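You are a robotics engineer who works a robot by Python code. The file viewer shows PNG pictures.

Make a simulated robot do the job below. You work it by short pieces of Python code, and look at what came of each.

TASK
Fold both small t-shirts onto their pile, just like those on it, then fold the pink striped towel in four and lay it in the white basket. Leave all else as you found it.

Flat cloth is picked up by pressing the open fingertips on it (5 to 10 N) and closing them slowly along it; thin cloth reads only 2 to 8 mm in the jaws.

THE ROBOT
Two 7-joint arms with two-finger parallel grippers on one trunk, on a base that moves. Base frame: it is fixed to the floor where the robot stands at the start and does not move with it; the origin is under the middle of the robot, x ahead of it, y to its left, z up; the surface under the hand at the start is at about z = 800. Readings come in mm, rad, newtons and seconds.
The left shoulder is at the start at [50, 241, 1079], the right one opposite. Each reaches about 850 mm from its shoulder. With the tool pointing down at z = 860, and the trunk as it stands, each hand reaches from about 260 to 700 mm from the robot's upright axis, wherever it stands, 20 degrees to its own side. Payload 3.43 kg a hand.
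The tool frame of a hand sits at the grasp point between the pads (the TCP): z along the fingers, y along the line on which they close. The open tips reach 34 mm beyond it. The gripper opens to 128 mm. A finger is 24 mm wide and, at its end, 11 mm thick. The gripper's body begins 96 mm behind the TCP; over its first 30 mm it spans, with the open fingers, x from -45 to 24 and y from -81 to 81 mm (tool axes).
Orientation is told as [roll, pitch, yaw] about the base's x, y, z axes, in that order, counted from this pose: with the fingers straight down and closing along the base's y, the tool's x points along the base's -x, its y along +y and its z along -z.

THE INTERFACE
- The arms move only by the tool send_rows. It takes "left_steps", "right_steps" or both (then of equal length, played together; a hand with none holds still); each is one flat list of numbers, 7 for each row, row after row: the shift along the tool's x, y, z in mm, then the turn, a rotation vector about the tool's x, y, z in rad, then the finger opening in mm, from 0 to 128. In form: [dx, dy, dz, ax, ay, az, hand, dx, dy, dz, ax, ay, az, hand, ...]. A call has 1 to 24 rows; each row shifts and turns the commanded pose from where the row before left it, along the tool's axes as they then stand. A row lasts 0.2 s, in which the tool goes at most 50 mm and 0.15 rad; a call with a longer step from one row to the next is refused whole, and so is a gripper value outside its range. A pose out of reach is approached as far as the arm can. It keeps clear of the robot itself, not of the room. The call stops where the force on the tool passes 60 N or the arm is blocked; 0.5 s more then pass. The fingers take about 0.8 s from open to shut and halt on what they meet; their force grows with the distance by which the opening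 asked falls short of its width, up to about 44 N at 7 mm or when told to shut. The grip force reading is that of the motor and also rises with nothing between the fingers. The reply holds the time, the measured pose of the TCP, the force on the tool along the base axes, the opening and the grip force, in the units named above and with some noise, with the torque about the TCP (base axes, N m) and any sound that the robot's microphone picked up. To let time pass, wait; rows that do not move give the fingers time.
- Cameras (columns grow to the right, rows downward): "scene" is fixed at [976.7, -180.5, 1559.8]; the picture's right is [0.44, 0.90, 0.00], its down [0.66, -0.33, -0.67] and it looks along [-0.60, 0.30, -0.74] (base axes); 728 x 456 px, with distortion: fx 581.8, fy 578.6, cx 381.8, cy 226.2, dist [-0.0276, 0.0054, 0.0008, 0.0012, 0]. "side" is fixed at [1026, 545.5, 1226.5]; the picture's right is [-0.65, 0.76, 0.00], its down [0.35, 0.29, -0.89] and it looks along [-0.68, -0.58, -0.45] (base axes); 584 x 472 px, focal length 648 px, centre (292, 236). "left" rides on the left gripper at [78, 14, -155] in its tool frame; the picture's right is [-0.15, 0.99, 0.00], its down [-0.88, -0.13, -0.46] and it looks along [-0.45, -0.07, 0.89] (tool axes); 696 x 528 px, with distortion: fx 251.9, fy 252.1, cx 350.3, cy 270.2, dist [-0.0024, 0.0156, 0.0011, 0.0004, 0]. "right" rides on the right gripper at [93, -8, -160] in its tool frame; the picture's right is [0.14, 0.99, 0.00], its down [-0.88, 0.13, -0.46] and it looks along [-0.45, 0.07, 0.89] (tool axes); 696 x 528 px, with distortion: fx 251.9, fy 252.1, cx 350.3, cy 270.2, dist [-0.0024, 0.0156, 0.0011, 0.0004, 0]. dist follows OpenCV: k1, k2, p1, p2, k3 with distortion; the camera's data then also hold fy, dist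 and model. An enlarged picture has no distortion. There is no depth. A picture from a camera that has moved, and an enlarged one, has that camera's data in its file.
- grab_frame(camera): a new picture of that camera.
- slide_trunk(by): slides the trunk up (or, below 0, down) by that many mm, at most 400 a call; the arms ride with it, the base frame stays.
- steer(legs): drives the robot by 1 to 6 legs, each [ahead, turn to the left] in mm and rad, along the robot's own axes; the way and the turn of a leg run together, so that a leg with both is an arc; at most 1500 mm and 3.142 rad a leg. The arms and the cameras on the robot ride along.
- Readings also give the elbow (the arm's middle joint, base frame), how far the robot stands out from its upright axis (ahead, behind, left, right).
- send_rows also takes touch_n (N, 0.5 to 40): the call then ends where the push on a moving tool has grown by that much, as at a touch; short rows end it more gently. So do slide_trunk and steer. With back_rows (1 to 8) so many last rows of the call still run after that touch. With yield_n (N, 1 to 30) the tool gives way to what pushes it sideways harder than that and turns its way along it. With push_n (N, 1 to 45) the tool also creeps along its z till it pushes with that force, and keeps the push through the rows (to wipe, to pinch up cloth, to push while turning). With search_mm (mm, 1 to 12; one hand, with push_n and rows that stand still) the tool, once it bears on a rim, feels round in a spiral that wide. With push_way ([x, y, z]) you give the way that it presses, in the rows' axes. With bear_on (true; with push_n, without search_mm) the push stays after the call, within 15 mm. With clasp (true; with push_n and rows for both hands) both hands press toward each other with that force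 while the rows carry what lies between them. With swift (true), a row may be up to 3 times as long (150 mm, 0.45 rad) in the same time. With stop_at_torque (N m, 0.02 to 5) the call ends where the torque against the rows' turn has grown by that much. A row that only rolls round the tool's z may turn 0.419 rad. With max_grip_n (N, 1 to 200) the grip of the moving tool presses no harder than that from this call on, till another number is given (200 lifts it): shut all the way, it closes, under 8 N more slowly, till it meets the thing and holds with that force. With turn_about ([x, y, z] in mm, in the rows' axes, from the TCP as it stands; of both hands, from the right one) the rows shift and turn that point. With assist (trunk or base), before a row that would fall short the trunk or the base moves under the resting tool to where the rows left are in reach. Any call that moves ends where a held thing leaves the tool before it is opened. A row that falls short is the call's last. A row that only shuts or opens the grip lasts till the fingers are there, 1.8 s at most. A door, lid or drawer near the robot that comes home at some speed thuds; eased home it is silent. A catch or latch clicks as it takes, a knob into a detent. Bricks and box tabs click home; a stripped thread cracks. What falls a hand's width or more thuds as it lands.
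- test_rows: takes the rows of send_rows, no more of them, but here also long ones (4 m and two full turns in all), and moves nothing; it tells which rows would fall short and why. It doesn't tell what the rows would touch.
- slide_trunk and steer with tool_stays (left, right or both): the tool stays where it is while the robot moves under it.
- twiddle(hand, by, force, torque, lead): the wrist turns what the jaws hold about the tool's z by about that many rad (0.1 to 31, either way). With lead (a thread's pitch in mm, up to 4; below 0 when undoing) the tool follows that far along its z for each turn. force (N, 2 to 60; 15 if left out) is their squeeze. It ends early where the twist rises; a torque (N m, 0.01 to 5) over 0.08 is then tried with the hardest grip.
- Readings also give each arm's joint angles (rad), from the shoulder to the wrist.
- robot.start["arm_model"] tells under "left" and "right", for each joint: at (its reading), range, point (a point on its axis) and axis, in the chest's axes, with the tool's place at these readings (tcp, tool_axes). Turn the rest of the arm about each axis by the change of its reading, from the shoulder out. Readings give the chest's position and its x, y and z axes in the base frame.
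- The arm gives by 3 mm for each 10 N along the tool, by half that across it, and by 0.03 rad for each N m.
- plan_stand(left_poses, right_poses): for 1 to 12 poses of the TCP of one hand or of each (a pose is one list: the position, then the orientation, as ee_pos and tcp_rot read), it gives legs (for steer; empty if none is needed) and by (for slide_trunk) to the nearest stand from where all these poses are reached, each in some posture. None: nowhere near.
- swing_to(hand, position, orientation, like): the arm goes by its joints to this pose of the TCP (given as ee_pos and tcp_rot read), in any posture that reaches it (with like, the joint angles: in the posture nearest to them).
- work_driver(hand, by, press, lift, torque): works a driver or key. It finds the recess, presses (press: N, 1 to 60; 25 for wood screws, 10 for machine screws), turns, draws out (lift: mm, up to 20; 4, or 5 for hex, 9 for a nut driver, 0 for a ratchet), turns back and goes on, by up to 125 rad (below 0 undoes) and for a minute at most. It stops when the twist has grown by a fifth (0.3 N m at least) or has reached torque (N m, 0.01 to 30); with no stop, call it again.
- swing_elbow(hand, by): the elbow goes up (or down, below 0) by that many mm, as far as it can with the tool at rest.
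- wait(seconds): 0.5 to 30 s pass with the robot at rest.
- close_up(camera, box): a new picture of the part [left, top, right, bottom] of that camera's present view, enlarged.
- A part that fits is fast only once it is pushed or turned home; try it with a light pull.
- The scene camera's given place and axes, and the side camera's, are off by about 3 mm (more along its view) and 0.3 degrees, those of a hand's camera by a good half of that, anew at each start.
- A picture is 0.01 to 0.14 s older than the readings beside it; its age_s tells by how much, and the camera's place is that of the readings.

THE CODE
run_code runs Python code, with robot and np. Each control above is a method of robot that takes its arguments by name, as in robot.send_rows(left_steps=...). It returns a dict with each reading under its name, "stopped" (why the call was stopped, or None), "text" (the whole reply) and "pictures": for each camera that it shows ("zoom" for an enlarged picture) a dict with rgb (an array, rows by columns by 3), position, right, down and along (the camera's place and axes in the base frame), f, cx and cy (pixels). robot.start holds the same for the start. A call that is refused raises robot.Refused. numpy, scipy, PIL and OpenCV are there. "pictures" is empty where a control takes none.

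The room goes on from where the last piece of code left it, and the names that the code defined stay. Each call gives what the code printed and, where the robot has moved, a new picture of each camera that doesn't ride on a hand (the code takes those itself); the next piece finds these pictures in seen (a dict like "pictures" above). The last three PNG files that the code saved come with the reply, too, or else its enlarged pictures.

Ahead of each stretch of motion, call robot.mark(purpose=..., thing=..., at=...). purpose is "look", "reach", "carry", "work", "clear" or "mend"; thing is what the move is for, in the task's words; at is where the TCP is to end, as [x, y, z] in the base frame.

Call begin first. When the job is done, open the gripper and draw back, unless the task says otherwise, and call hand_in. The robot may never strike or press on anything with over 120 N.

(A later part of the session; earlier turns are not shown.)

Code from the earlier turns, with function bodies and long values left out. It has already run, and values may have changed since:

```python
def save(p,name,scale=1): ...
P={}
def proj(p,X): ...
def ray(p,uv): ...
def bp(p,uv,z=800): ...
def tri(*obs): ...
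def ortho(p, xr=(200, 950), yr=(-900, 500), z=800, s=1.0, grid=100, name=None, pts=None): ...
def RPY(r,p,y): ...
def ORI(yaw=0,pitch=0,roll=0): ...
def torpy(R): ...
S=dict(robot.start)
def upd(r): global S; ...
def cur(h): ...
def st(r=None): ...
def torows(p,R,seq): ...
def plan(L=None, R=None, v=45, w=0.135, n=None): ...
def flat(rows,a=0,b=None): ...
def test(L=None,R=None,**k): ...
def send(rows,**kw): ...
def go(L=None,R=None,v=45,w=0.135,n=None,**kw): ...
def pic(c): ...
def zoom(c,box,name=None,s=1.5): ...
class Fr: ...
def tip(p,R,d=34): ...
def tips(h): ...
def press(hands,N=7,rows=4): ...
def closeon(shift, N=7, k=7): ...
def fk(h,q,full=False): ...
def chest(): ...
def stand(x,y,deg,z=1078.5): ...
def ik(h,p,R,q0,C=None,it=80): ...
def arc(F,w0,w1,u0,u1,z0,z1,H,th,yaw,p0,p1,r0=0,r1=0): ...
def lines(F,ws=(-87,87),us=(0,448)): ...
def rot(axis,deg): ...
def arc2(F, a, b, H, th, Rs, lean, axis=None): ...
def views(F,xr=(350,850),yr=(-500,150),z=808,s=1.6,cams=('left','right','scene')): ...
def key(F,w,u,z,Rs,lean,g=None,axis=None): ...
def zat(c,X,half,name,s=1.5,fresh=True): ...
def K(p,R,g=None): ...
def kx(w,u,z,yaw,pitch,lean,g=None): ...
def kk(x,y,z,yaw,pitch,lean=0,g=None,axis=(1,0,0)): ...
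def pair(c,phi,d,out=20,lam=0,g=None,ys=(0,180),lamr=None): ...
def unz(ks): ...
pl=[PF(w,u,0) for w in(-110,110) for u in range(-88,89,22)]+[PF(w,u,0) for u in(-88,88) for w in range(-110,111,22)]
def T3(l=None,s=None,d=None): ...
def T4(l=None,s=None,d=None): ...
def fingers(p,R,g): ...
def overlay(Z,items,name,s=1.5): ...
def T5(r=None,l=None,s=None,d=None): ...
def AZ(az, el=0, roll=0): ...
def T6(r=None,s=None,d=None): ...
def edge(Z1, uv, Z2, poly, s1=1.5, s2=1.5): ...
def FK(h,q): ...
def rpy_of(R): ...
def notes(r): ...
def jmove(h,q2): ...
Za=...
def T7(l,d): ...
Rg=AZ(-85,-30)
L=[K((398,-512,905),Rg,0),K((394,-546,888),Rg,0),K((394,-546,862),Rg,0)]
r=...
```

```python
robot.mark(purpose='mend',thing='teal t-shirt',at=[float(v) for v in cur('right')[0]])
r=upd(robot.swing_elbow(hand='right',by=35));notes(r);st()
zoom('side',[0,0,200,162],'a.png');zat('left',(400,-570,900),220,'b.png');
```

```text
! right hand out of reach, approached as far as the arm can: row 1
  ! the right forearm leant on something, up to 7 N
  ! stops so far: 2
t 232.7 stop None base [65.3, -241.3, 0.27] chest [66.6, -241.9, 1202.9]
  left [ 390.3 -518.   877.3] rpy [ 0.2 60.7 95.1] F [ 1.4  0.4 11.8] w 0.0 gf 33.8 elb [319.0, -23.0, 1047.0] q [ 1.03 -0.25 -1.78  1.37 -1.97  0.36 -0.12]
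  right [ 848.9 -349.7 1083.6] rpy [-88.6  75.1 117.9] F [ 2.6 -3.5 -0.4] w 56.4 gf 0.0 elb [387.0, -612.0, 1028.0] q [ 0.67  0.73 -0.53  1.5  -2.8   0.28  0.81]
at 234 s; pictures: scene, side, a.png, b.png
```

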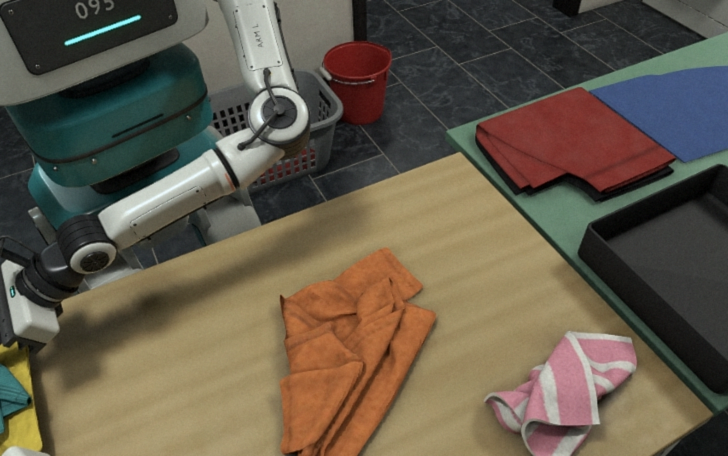

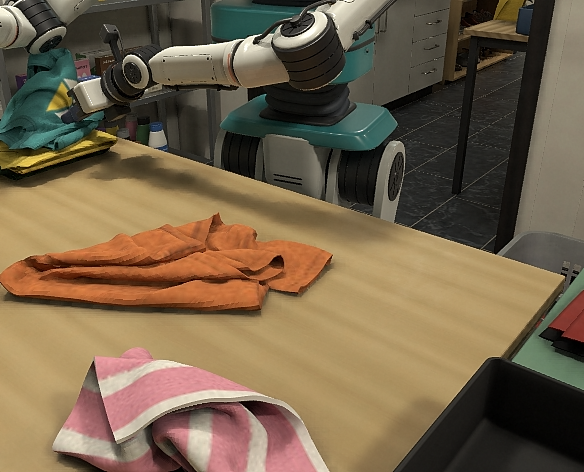

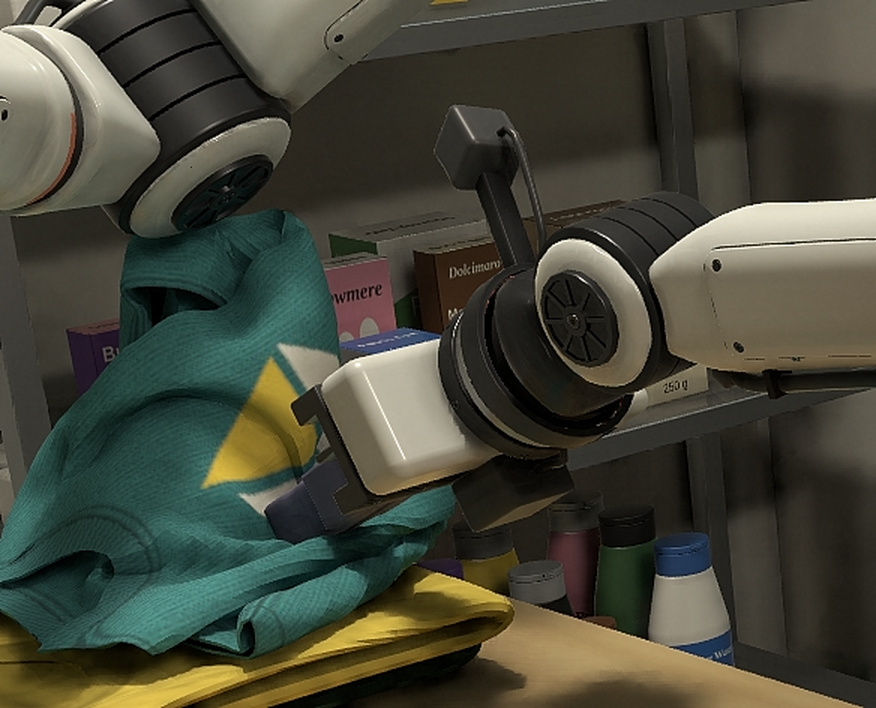

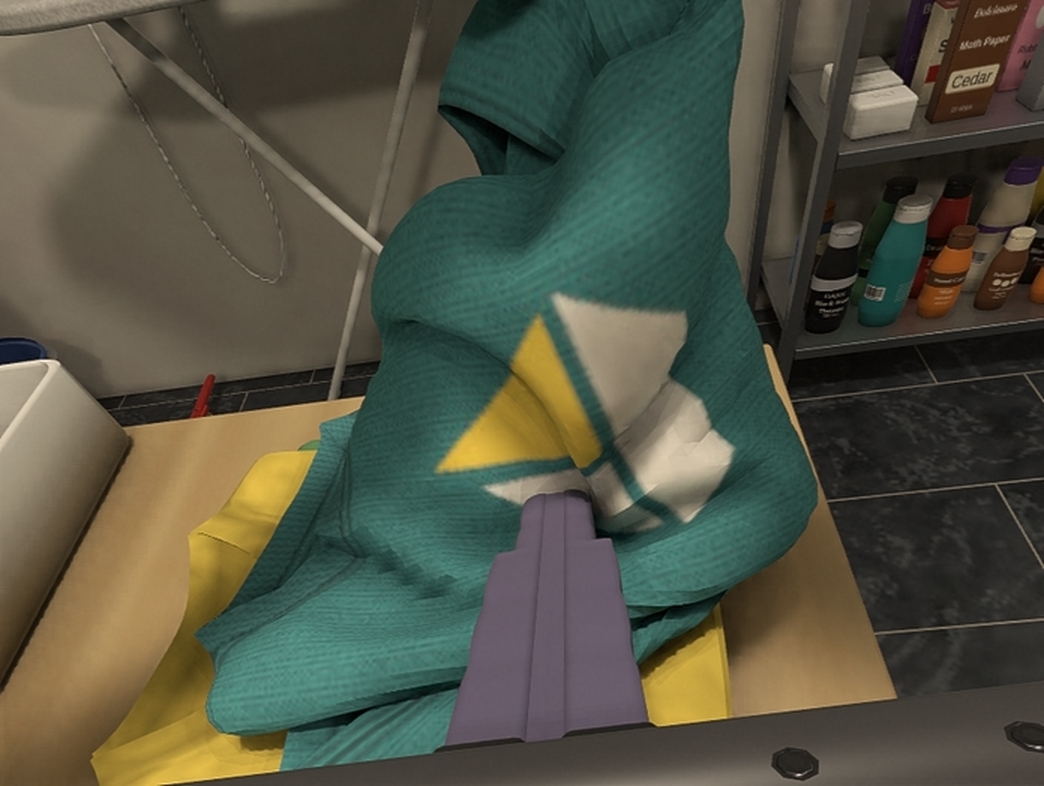

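```python
Za=zoom('left',[230,0,480,190],'b.png');Zd=zoom('side',[10,25,110,106],'a.png')
for az,el,x,y,z in[(-85,-20,378,-625,930),(-80,-15,378,-625,930),(-75,-15,378,-625,930),(-80,-15,378,-600,925),(-80,-15,378,-570,915)]:
    Rg=AZ(az,el);print(az,el,y);r=test([K((390,-520,920),Rg,60),K((x,y,z),Rg,100)],None)
```

```text
-85 -20 -625
5 rows; left hand would fall short: row 4, 5 (row 4: the arm would meet the robot's body; short by 19.0 mm and 0.0 rad; no clear posture reaches the last pose from here; with assist the robot looks for a place from which the rows are in reach)
-80 -15 -625
5 rows; left hand would fall short: row 5 (row 5: the arm would meet the robot's body; short by 35.0 mm and 0.0 rad; no clear posture reaches the last pose from here; with assist the robot looks for a place from which the rows are in reach)
-75 -15 -625
6 rows; left hand would fall short: row 6 (row 6: the arm would meet the robot's body; short by 28.0 mm and 0.0 rad; no clear posture reaches the last pose from here; with assist the robot looks for a place from which the rows are in reach)
-80 -15 -600
4 rows; left hand would fall short: row 4 (row 4: the arm would meet the robot's body; short by 14.0 mm and 0.0 rad; no clear posture reaches the last pose from here; it does with the base -100.0 mm ahead and 0.0 to the left and the trunk moved by -300.0; it does with the tool turned by [-0.175, -0.087, 0.175] rad about the base axes; with assist the robot looks for a place from which the rows are in reach)
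-80 -15 -570
4 rows; every row is in reach
at 238 s; pictures: scene, side, b.png, a.png
```

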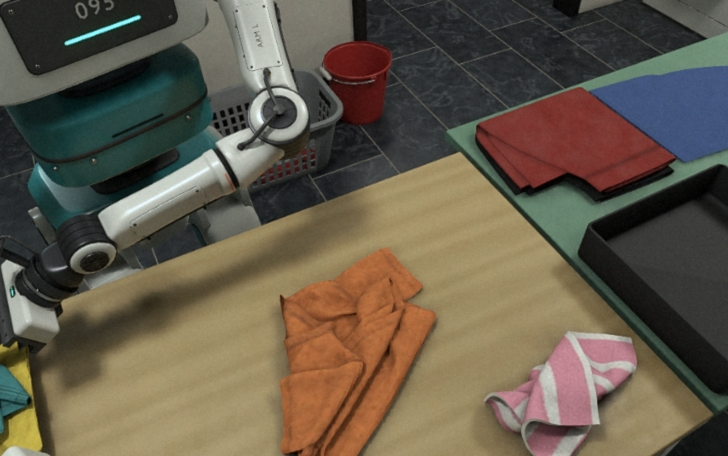

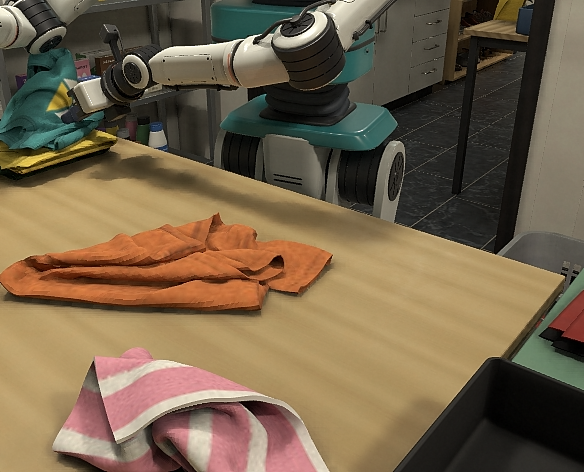

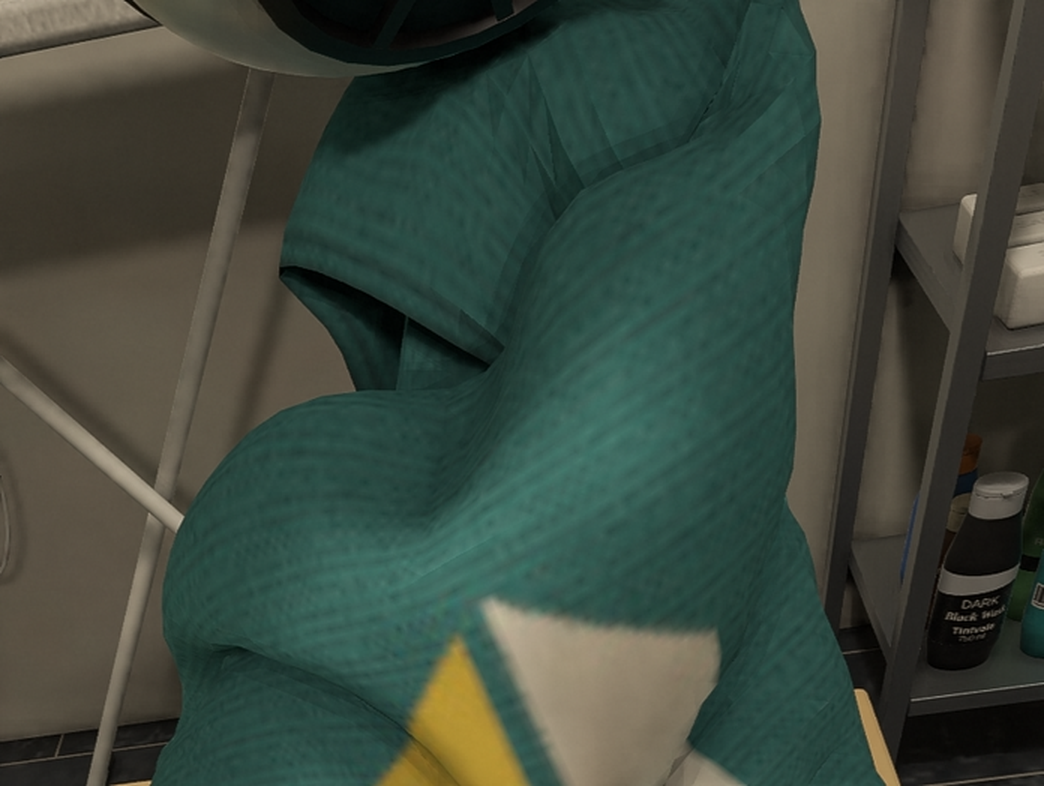

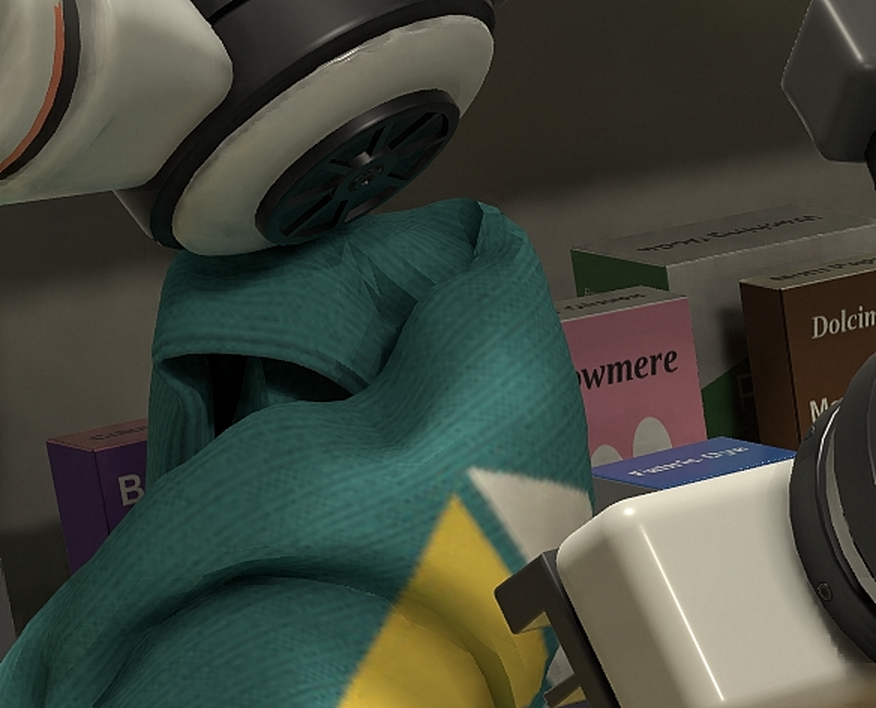

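```python
def T7(l,d): return tri((Za,np.array(l)/1.5),(Zd,np.array(d)/1.5))
print('cuff corner',T7((280,270),(155,362)),'cuff in',T7((500,355),(355,395)),'pucker',T7((528,55),(345,245)),'top',T7((755,5),(480,205)))
q=np.array(S['right_joint angles']);a,Q,pt,ax=FK('right',q)
def fframe(pt,ax):
    z=ax[3];x=pt[5]-pt[3];x-=z*(x@z);x/=np.linalg.norm(x);return np.stack([x,np.cross(z,x),z],1)
sn=np.array([372,-622,975.]);loc=fframe(pt,ax).T@(sn-pt[3]);print(loc)
for t in [(.7,.5,-.1,1.5),(.75,.48,0,1.5),(.75,.45,0,1.7),(.8,.45,.1,1.5)]:
    q2=q.copy();q2[:4]=t;q2[4]=-2.6;a,Q,pt,ax=FK('right',q2);print(t,'tcp',a.round(),'elb',pt[3].round(),'wr',pt[5].round(),'snag',(pt[3]+fframe(pt,ax)@loc).round())
```

```text
cuff corner (array([ 415.9, -622.6,  956.7]), [1.7, 1.7]) cuff in (array([ 382.2, -603.2,  947.6]), [0.9, 0.9]) pucker (array([ 374.7, -610.8,  977.3]), [0.8, 0.8]) top (array([ 347.5, -599.9,  981.8]), [2.1, 2.1])
[-28.29219796 -31.28454871 -37.45804464]
(0.7, 0.5, -0.1, 1.5) tcp [ 863. -404. 1231.] elb [ 402. -552. 1007.] wr [ 650. -477. 1160.] snag [ 396. -536.  953.]
(0.75, 0.48, 0, 1.5) tcp [ 860. -445. 1286.] elb [ 412. -546. 1016.] wr [ 651. -500. 1192.] snag [ 411. -525.  963.]
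(0.75, 0.45, 0, 1.7) tcp [ 794. -404. 1360.] elb [ 412. -537. 1013.] wr [ 610. -474. 1229.] snag [ 419. -515.  961.]
(0.8, 0.45, 0.1, 1.5) tcp [ 853. -486. 1332.] elb [ 421. -536. 1024.] wr [ 648. -520. 1219.] snag [ 424. -510.  974.]
at 238 s; pictures: none, as the robot has not moved
```

```python
Rg=AZ(-85,-20)
L=[K((394,-535,895),AZ(-85,-28),20),K((392,-465,925),Rg,90)]
robot.mark(purpose='mend',thing='teal t-shirt',at=[float(v) for v in L[-1][0]])
r=go(L,None,v=[25,35]);notes(r)
q=np.array(S['right_joint angles']);q2=q.copy();q2[:5]=.73,.58,-.2,1.5,-2.55;q2[5]=.45
a,Q,pt,ax=FK('right',q2);print('tcp',a.round(),'elb',pt[3].round(),'wr',pt[5].round(),'snag',(pt[3]+fframe(pt,ax)@loc).round())
robot.mark(purpose='mend',thing='teal t-shirt',at=[float(v) for v in a])
jmove('right',q2);st()
Za=zat('left',(390,-565,915),150,'b.png');Zd=zoom('side',[0,10,150,131],'a.png')
```

```text
! left joints allow a turn about the tool's z of: [4.014, -3.665]
  ! the right forearm leant on something, up to 7 N
  ! stops so far: 2
tcp [ 869. -390. 1191.] elb [ 406. -572. 1022.] wr [ 651. -477. 1166.] snag [ 400. -563.  966.]
  ! stops so far: 2
t 240.4 stop None base [65.3, -241.3, 0.27] chest [67.0, -242.4, 1203.4]
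  left [ 389.5 -432.7  931.9] rpy [ 0.  68.7 95.2] F [ 0.7  0.  -0.8] w 89.8 gf 0.0 elb [315.1, 79.0, 1058.0] q [ 1.09  0.07 -1.73  1.72 -1.95  0.27 -0.13]
  right [ 868.9 -389.6 1192. ] rpy [-98.9  47.9 105.3] F [ 2.5 -2.2 -1.2] w 56.4 gf 0.0 elb [406.0, -575.0, 1024.0] q [ 0.74  0.59 -0.21  1.5  -2.55  0.45  0.81]
at 241 s; pictures: scene, side, b.png, a.png
```

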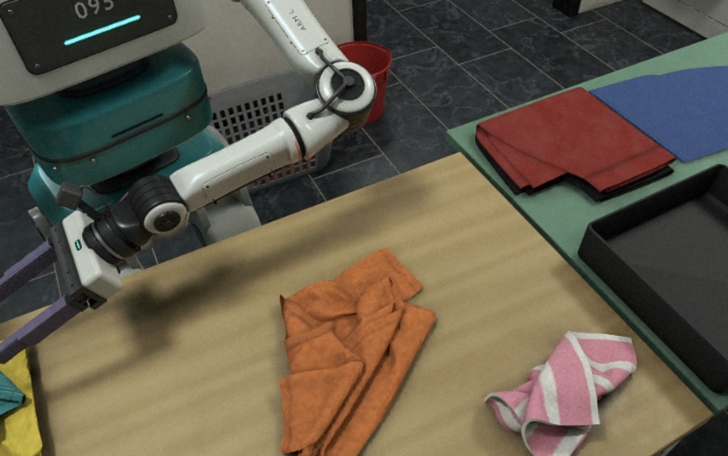

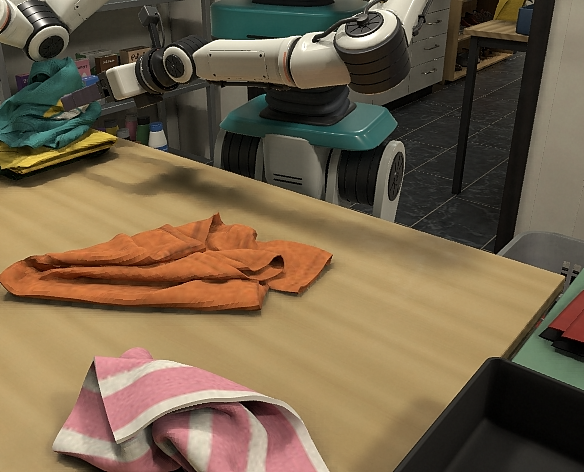

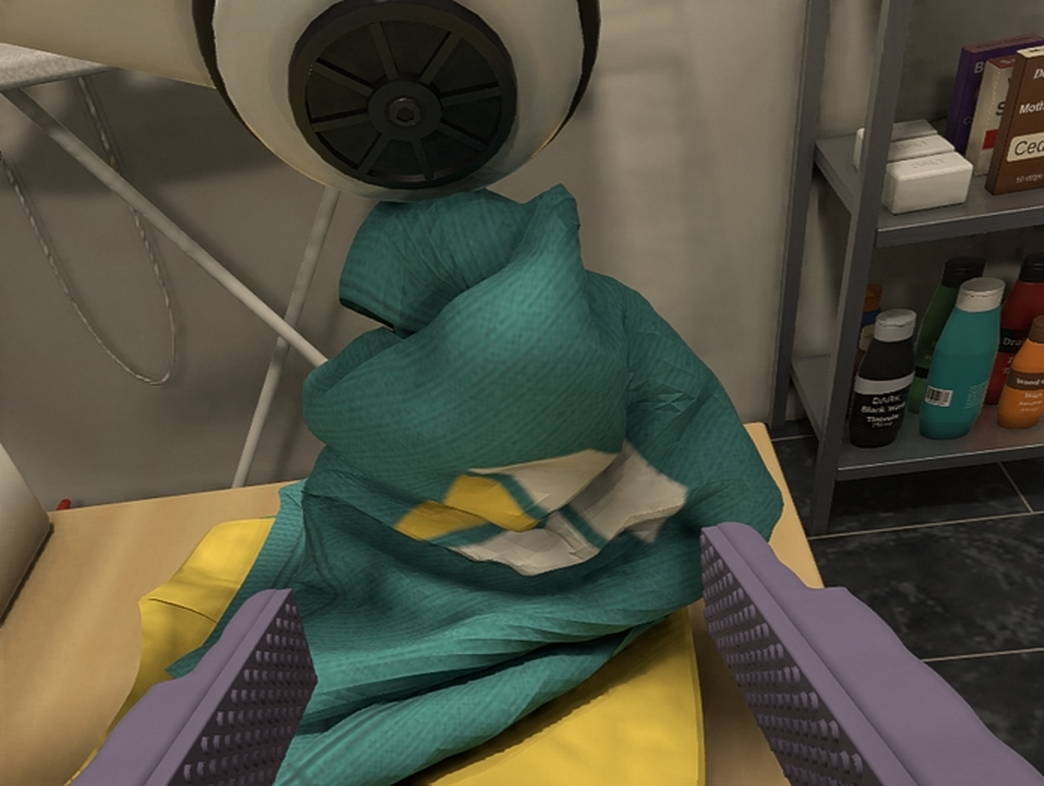

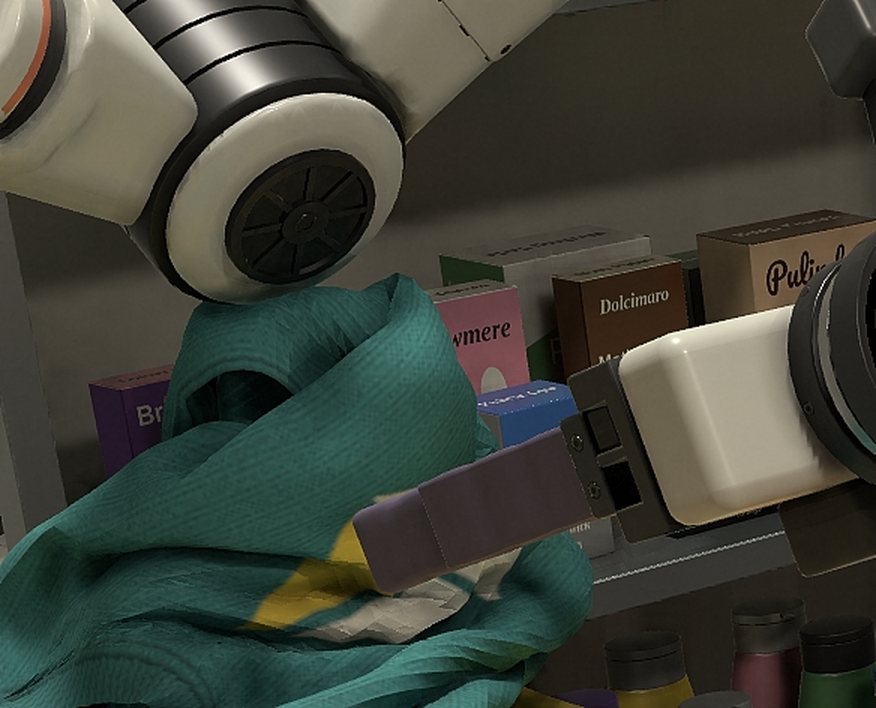

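```python
print('cuff corner',T7((340,300),(185,392)),'top',T7((560,185),(400,275)),'pucker',T7((485,190),(318,287)),'hub',T7((405,112),(307,220)))
Rg=AZ(-83,-15);pG=np.array([398,-588,926.])
r=test([K((395,-530,935),Rg,110),K(pG,Rg,110),K(pG+[0,40,-45],Rg,0)],None)
overlay(Za,[(pG,Rg,110)],'b.png');overlay(Zd,[(pG,Rg,110)],'a.png')
```

```text
cuff corner (array([ 439.8, -568.9,  949.5]), [1.7, 1.7]) top (array([ 373.8, -547.3,  978.1]), [1.0, 1.0]) pucker (array([ 393.3, -562.8,  974.8]), [1.7, 1.7]) hub (array([ 405.8, -541.1,  999.7]), [1.8, 1.8])
6 rows; left hand would fall short: row 4 (row 4: the arm would meet the robot's body; short by 13.0 mm and 0.0 rad; another posture of the arm reaches the last pose; with assist the robot looks for a place from which the rows are in reach)
at 241 s; pictures: scene, side, b.png, a.png
```

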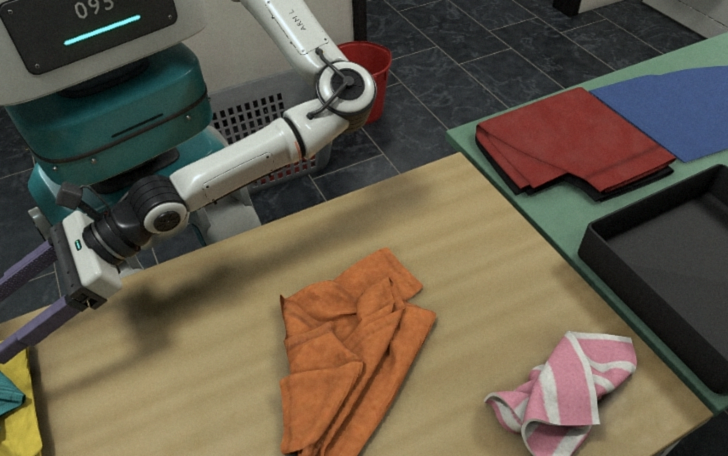

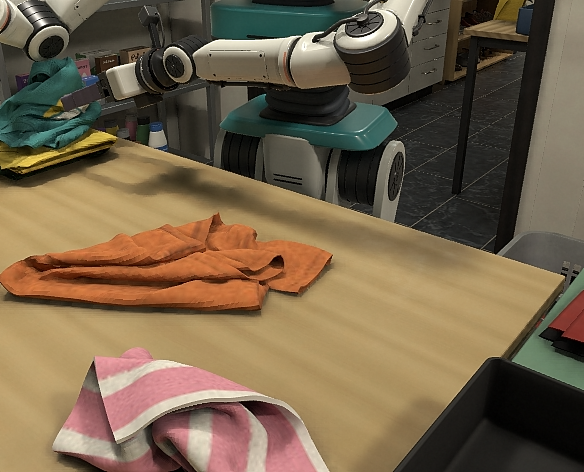

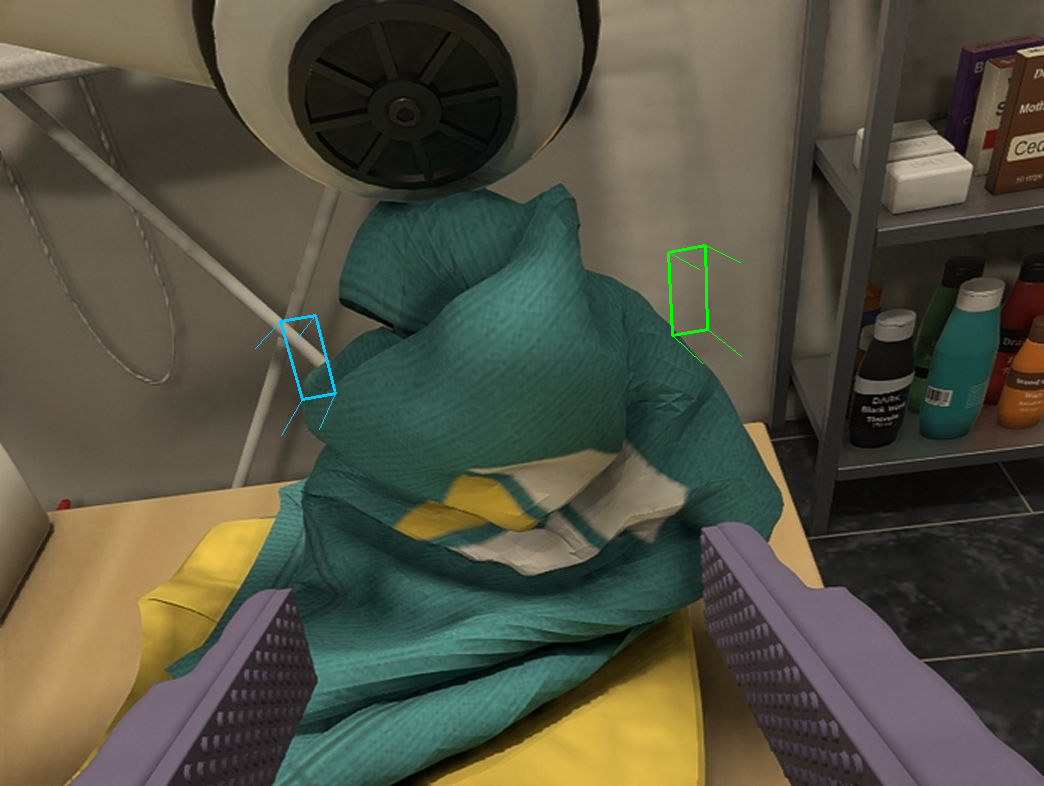

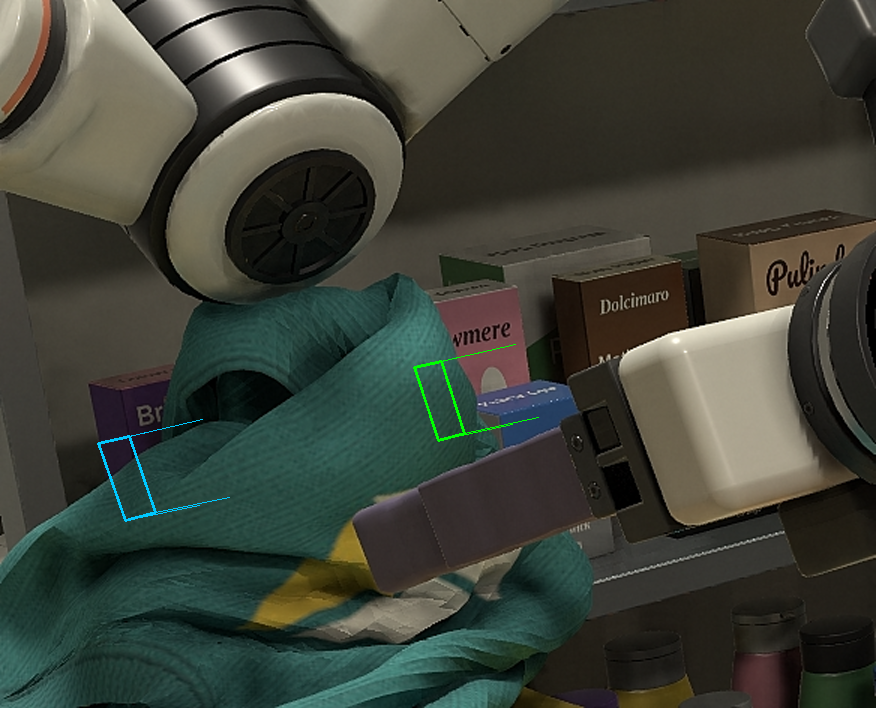

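```python
ok=[]
for az,el,y,z in[(-75,-15,-588,926),(-75,-8,-588,926),(-70,-15,-588,926),(-78,-15,-588,915),(-78,-22,-588,918),(-78,-15,-578,926),(-65,-12,-590,926)]:
    Rg=AZ(az,el);pG=np.array([401,y,z]);print(az,el,y,z,end=' ')
    rows=plan([K(pG-Rg[:,2]*55+[0,0,5],Rg,115),K(pG,Rg,115),K(pG+[-5,35,-35],Rg,0)],None);r=robot.test_rows(**flat(rows));print(r['text'][:130])
```

```text
-75 -15 -588 926 every row is in reach
-75 -8 -588 926 every row is in reach
-70 -15 -588 926 every row is in reach
-78 -15 -588 915 every row is in reach
-78 -22 -588 918 left hand would fall short: row 4 (row 4: the arm would meet the robot's body; short by 25.0 mm and 0.0 rad; another posture of th
-78 -15 -578 926 every row is in reach
-65 -12 -590 926 left hand would fall short: row 3, 4, 5 (row 3: the arm would meet the robot's body; short by 9.0 mm and 0.035 rad; the last pose
at 241 s; pictures: scene, side
```

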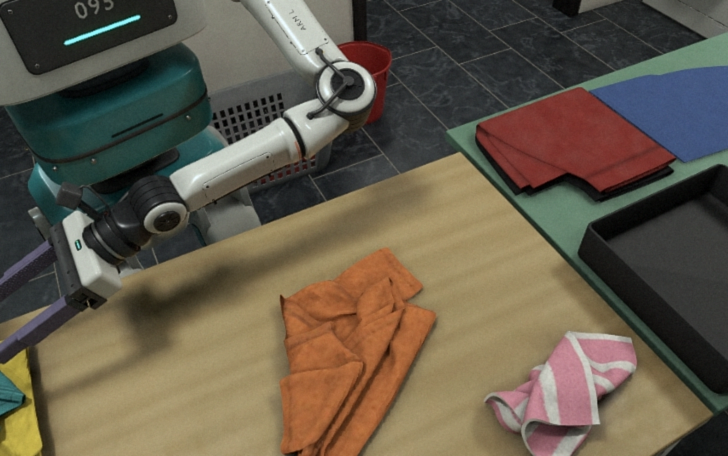

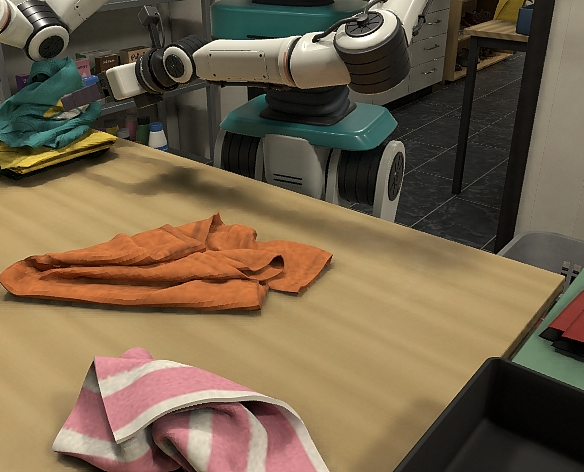

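```python
Rg=AZ(-75,-12);pG=np.array([404,-590,930.])
L=[K(pG-Rg[:,2]*60+[0,0,3],Rg,118),K(pG,Rg,118)]
r=test(L,None,v=[40,25])
if 'every row' in r['text']:
    robot.mark(purpose='mend',thing='teal t-shirt',at=[float(v) for v in L[-1][0]])
    r=go(L,None,v=[40,25]);notes(r)
    if not r['stopped']:
        r=go([K(pG,Rg,0),K(pG,Rg,0)],None,n=[6,3],max_grip_n=25);notes(r)
    st();Za=zat('left',(400,-565,935),150,'b.png');Zd=zoom('side',[0,10,150,131],'a.png')
```

```text
5 rows; every row is in reach
  ! left joints allow a turn about the tool's z of: [0.175, -0.349]
  ! stops so far: 2
  ! left joints allow a turn about the tool's z of: [0.175, -0.349]
  ! stops so far: 2
t 248.6 stop None base [65.3, -241.3, 0.27] chest [66.9, -242.4, 1203.4]
  left [ 395.7 -557.1  937.3] rpy [  0.   78.1 105.1] F [ 3.6  1.4 -0.3] w 10.6 gf 23.4 elb [246.0, -48.0, 967.0] q [ 0.63 -0.27 -1.5   1.4  -2.52  0.32 -0.01]
  right [ 869.1 -389.8 1191.2] rpy [-99.1  48.  105.1] F [ 2.  -2.   0.8] w 56.4 gf 0.0 elb [405.0, -575.0, 1023.0] q [ 0.73  0.59 -0.21  1.5  -2.55  0.44  0.81]
at 249 s; pictures: scene, side, b.png, a.png
```

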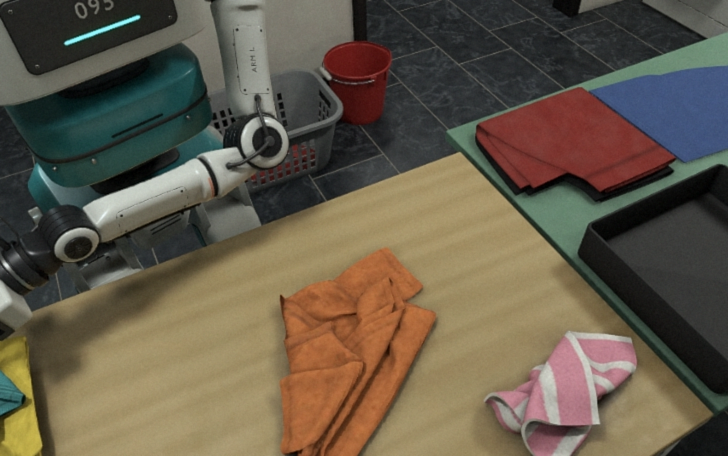

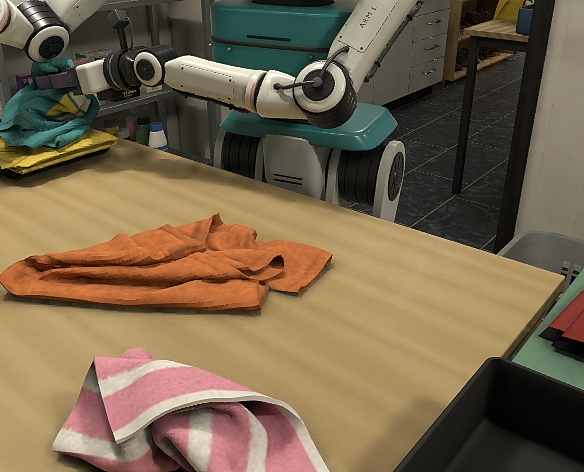

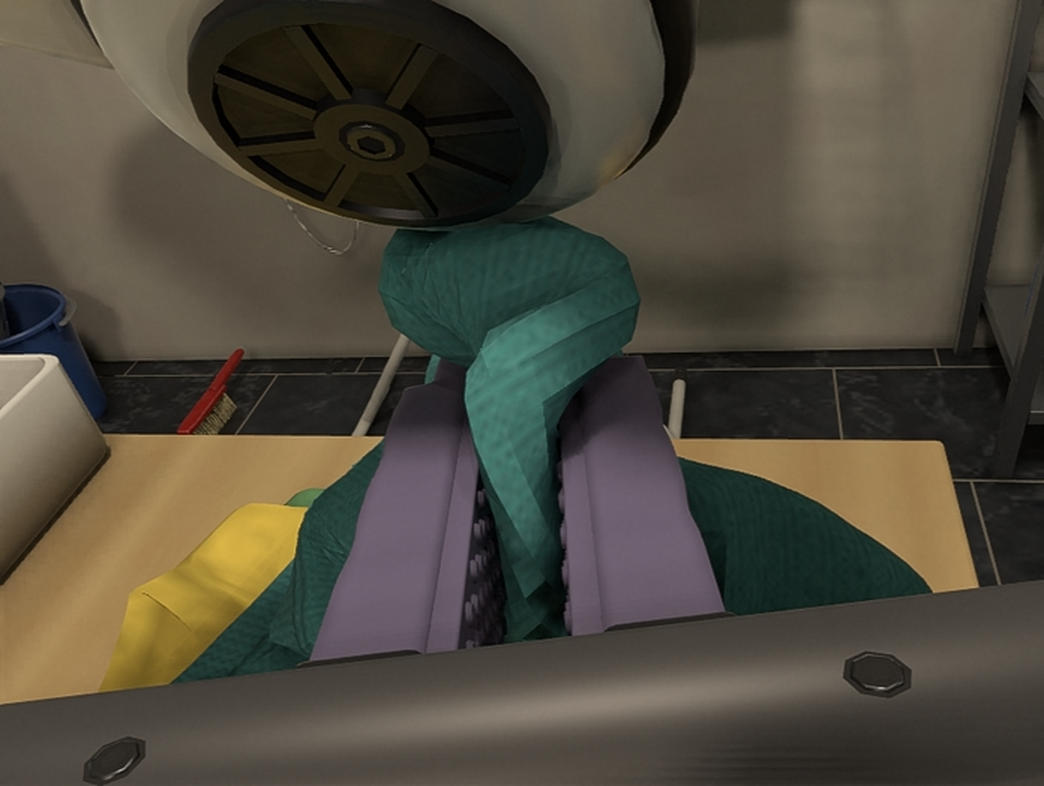

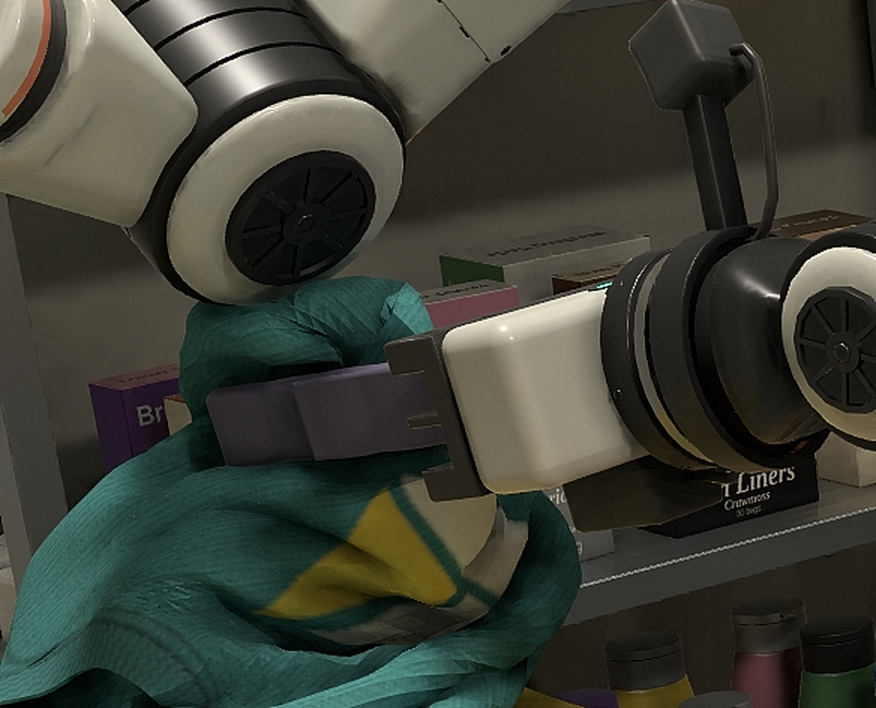

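```python
L=[K(pG+[-5,22,-30],Rg,0)]
r=test(L,None,v=6)
if 'every row' in r['text']:
    robot.mark(purpose='mend',thing='teal t-shirt',at=[float(v) for v in L[-1][0]])
    r=go(L,None,v=6,touch_n=25);notes(r)
    st();Za=zat('left',(400,-565,935),150,'b.png');Zd=zoom('side',[0,10,150,131],'a.png')
```

```text
7 rows; every row is in reach
  ! left joints allow a turn about the tool's z of: [3.491, -0.524]
  ! the right forearm leant on something, up to 6 N
  ! stops so far: 2
t 250.8 stop None base [65.3, -241.3, 0.27] chest [66.9, -242.4, 1202.9]
  left [ 389.7 -535.5  906.9] rpy [1.000e-01 7.830e+01 1.049e+02] F [ 0.  -3.2  2.7] w 10.2 gf 23.7 elb [243.0, -25.0, 960.0] q [ 0.63 -0.19 -1.56  1.42 -2.52  0.24  0.01]
  right [ 869.1 -389.8 1191.3] rpy [-99.1  48.  105.1] F [ 2.  -3.1  0.5] w 56.4 gf 0.0 elb [406.0, -575.0, 1023.0] q [ 0.73  0.59 -0.21  1.5  -2.55  0.44  0.81]
at 251 s; pictures: scene, side, b.png, a.png
```

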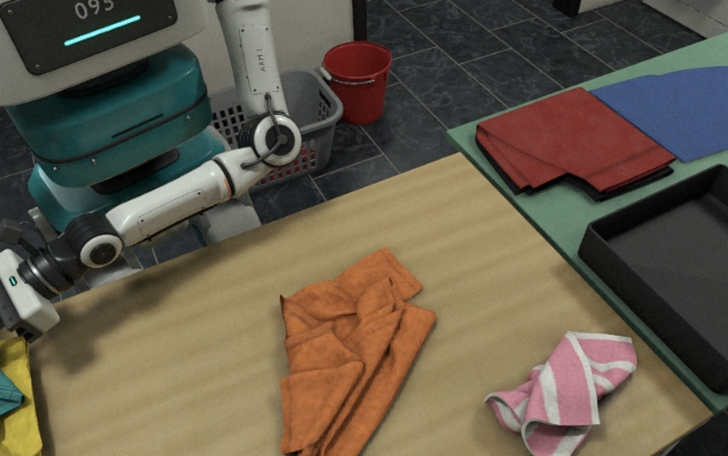

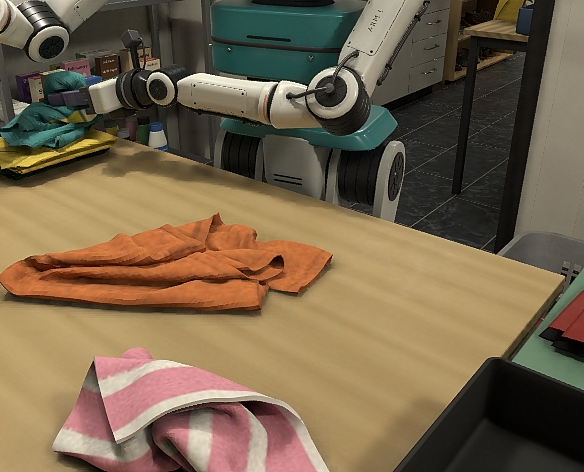

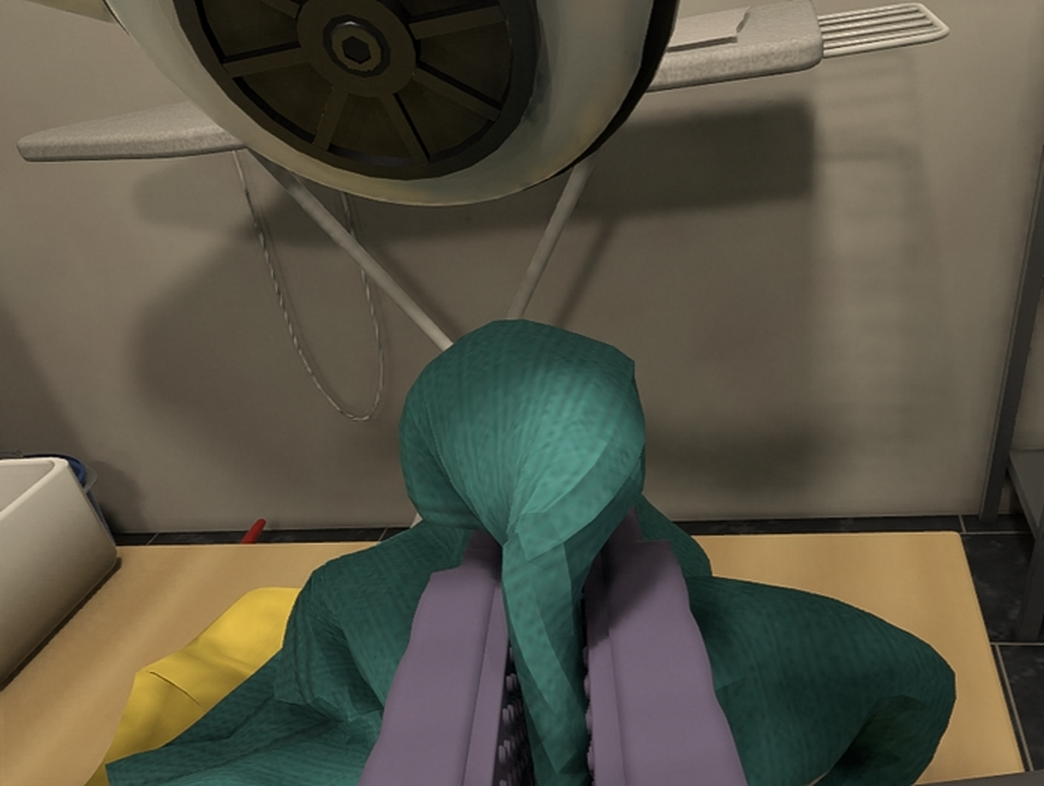

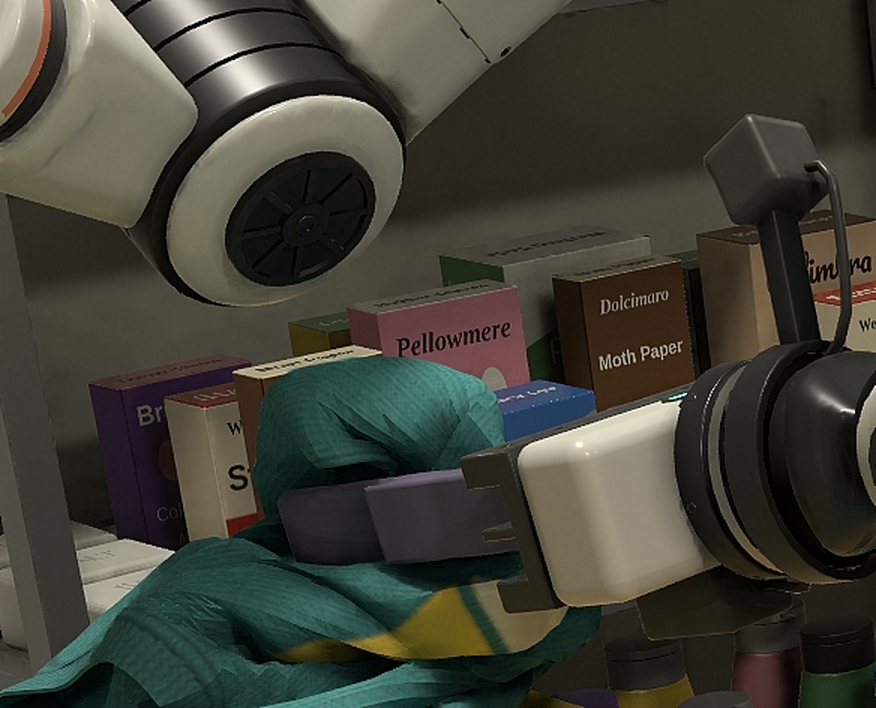

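```python
q=np.array(S['right_joint angles'])
Rt=ORI(0,0);pt_=np.array([520,-610,1130.])
qt,e1,e2=ik('right',pt_,Rt,[2.0,.8,-1.5,1.8,-1.13,1.8,-1.6]);print(qt.round(2),e1,e2)
for t in np.linspace(0,1,9):
    a,Q,pt,ax=FK('right',q+(qt-q)*t);print(round(t,2),'tips',(a+34*Q[:,2]).round(),'elb',pt[3].round(),'wr',pt[5].round())
```

```text
[ 2.85  1.47 -2.39  1.82 -1.35  1.99 -2.53] 0.1343263074954656 1.5155161167120204e-05
0.0 tips [ 901. -378. 1194.] elb [ 406. -575. 1023.] wr [ 652. -478. 1166.]
0.12 tips [ 877. -309. 1243.] elb [ 436. -591. 1086.] wr [ 643. -444. 1248.]
0.25 tips [ 849. -290. 1255.] elb [ 446. -612. 1149.] wr [ 624. -429. 1308.]
0.38 tips [ 825. -321. 1245.] elb [ 436. -636. 1205.] wr [ 603. -434. 1350.]
0.5 tips [ 795. -389. 1224.] elb [ 411. -664. 1247.] wr [ 584. -456. 1379.]
0.62 tips [ 749. -472. 1197.] elb [ 377. -691. 1272.] wr [ 566. -492. 1395.]
0.75 tips [ 683. -547. 1165.] elb [ 340. -717. 1278.] wr [ 548. -536. 1398.]
0.88 tips [ 603. -594. 1128.] elb [ 308. -737. 1266.] wr [ 532. -578. 1388.]
1.0 tips [ 520. -610. 1096.] elb [ 286. -751. 1241.] wr [ 520. -610. 1366.]
at 251 s; pictures: none, as the robot has not moved
```

```python
pt_=np.array([545,-540,1130.])
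qt,e1,e2=ik('right',pt_,Rt,[1.9,.9,-1.5,1.8,-1.13,1.8,-1.8]);print(qt.round(2),e1,e2)
mins=[]
for t in np.linspace(0,1,9):
    a,Q,pt,ax=FK('right',q+(qt-q)*t);mins.append([(a+34*Q[:,2])[2],pt[3][2]])
print(np.min(mins,0),pt[3])
robot.mark(purpose='mend',thing='teal t-shirt',at=[float(v) for v in pt_])
jmove('right',qt);st()
Za=zat('right',(430,-560,850),130,'a.png');ortho(P['right'],(230,900),(-760,-300),850,1.7,50,'b.png',pl);
```

```text
[ 1.96  1.32 -1.49  1.81 -1.36  1.99 -2.33] 0.07239337819002718 0.00013375013514008334
[1095.9758016  1022.82748589] [ 342.19365646 -723.35418589 1240.73858631]
  ! stops so far: 2
t 255.1 stop None base [65.3, -241.3, 0.27] chest [66.7, -242.5, 1203.1]
  left [ 389.8 -535.6  907.1] rpy [-1.000e-01  7.830e+01  1.048e+02] F [-0.3 -2.1  2.1] w 10.2 gf 24.4 elb [243.0, -25.0, 961.0] q [ 0.63 -0.19 -1.56  1.42 -2.53  0.24  0.02]
  right [ 544.9 -540.2 1130.3] rpy [ 0.   0.  -0.1] F [ 1.5  0.1 -0.1] w 56.4 gf 0.0 elb [343.0, -723.0, 1239.0] q [ 1.93  1.32 -1.45  1.81 -1.36  2.   -2.33]
at 255 s; pictures: scene, side, a.png, b.png
```

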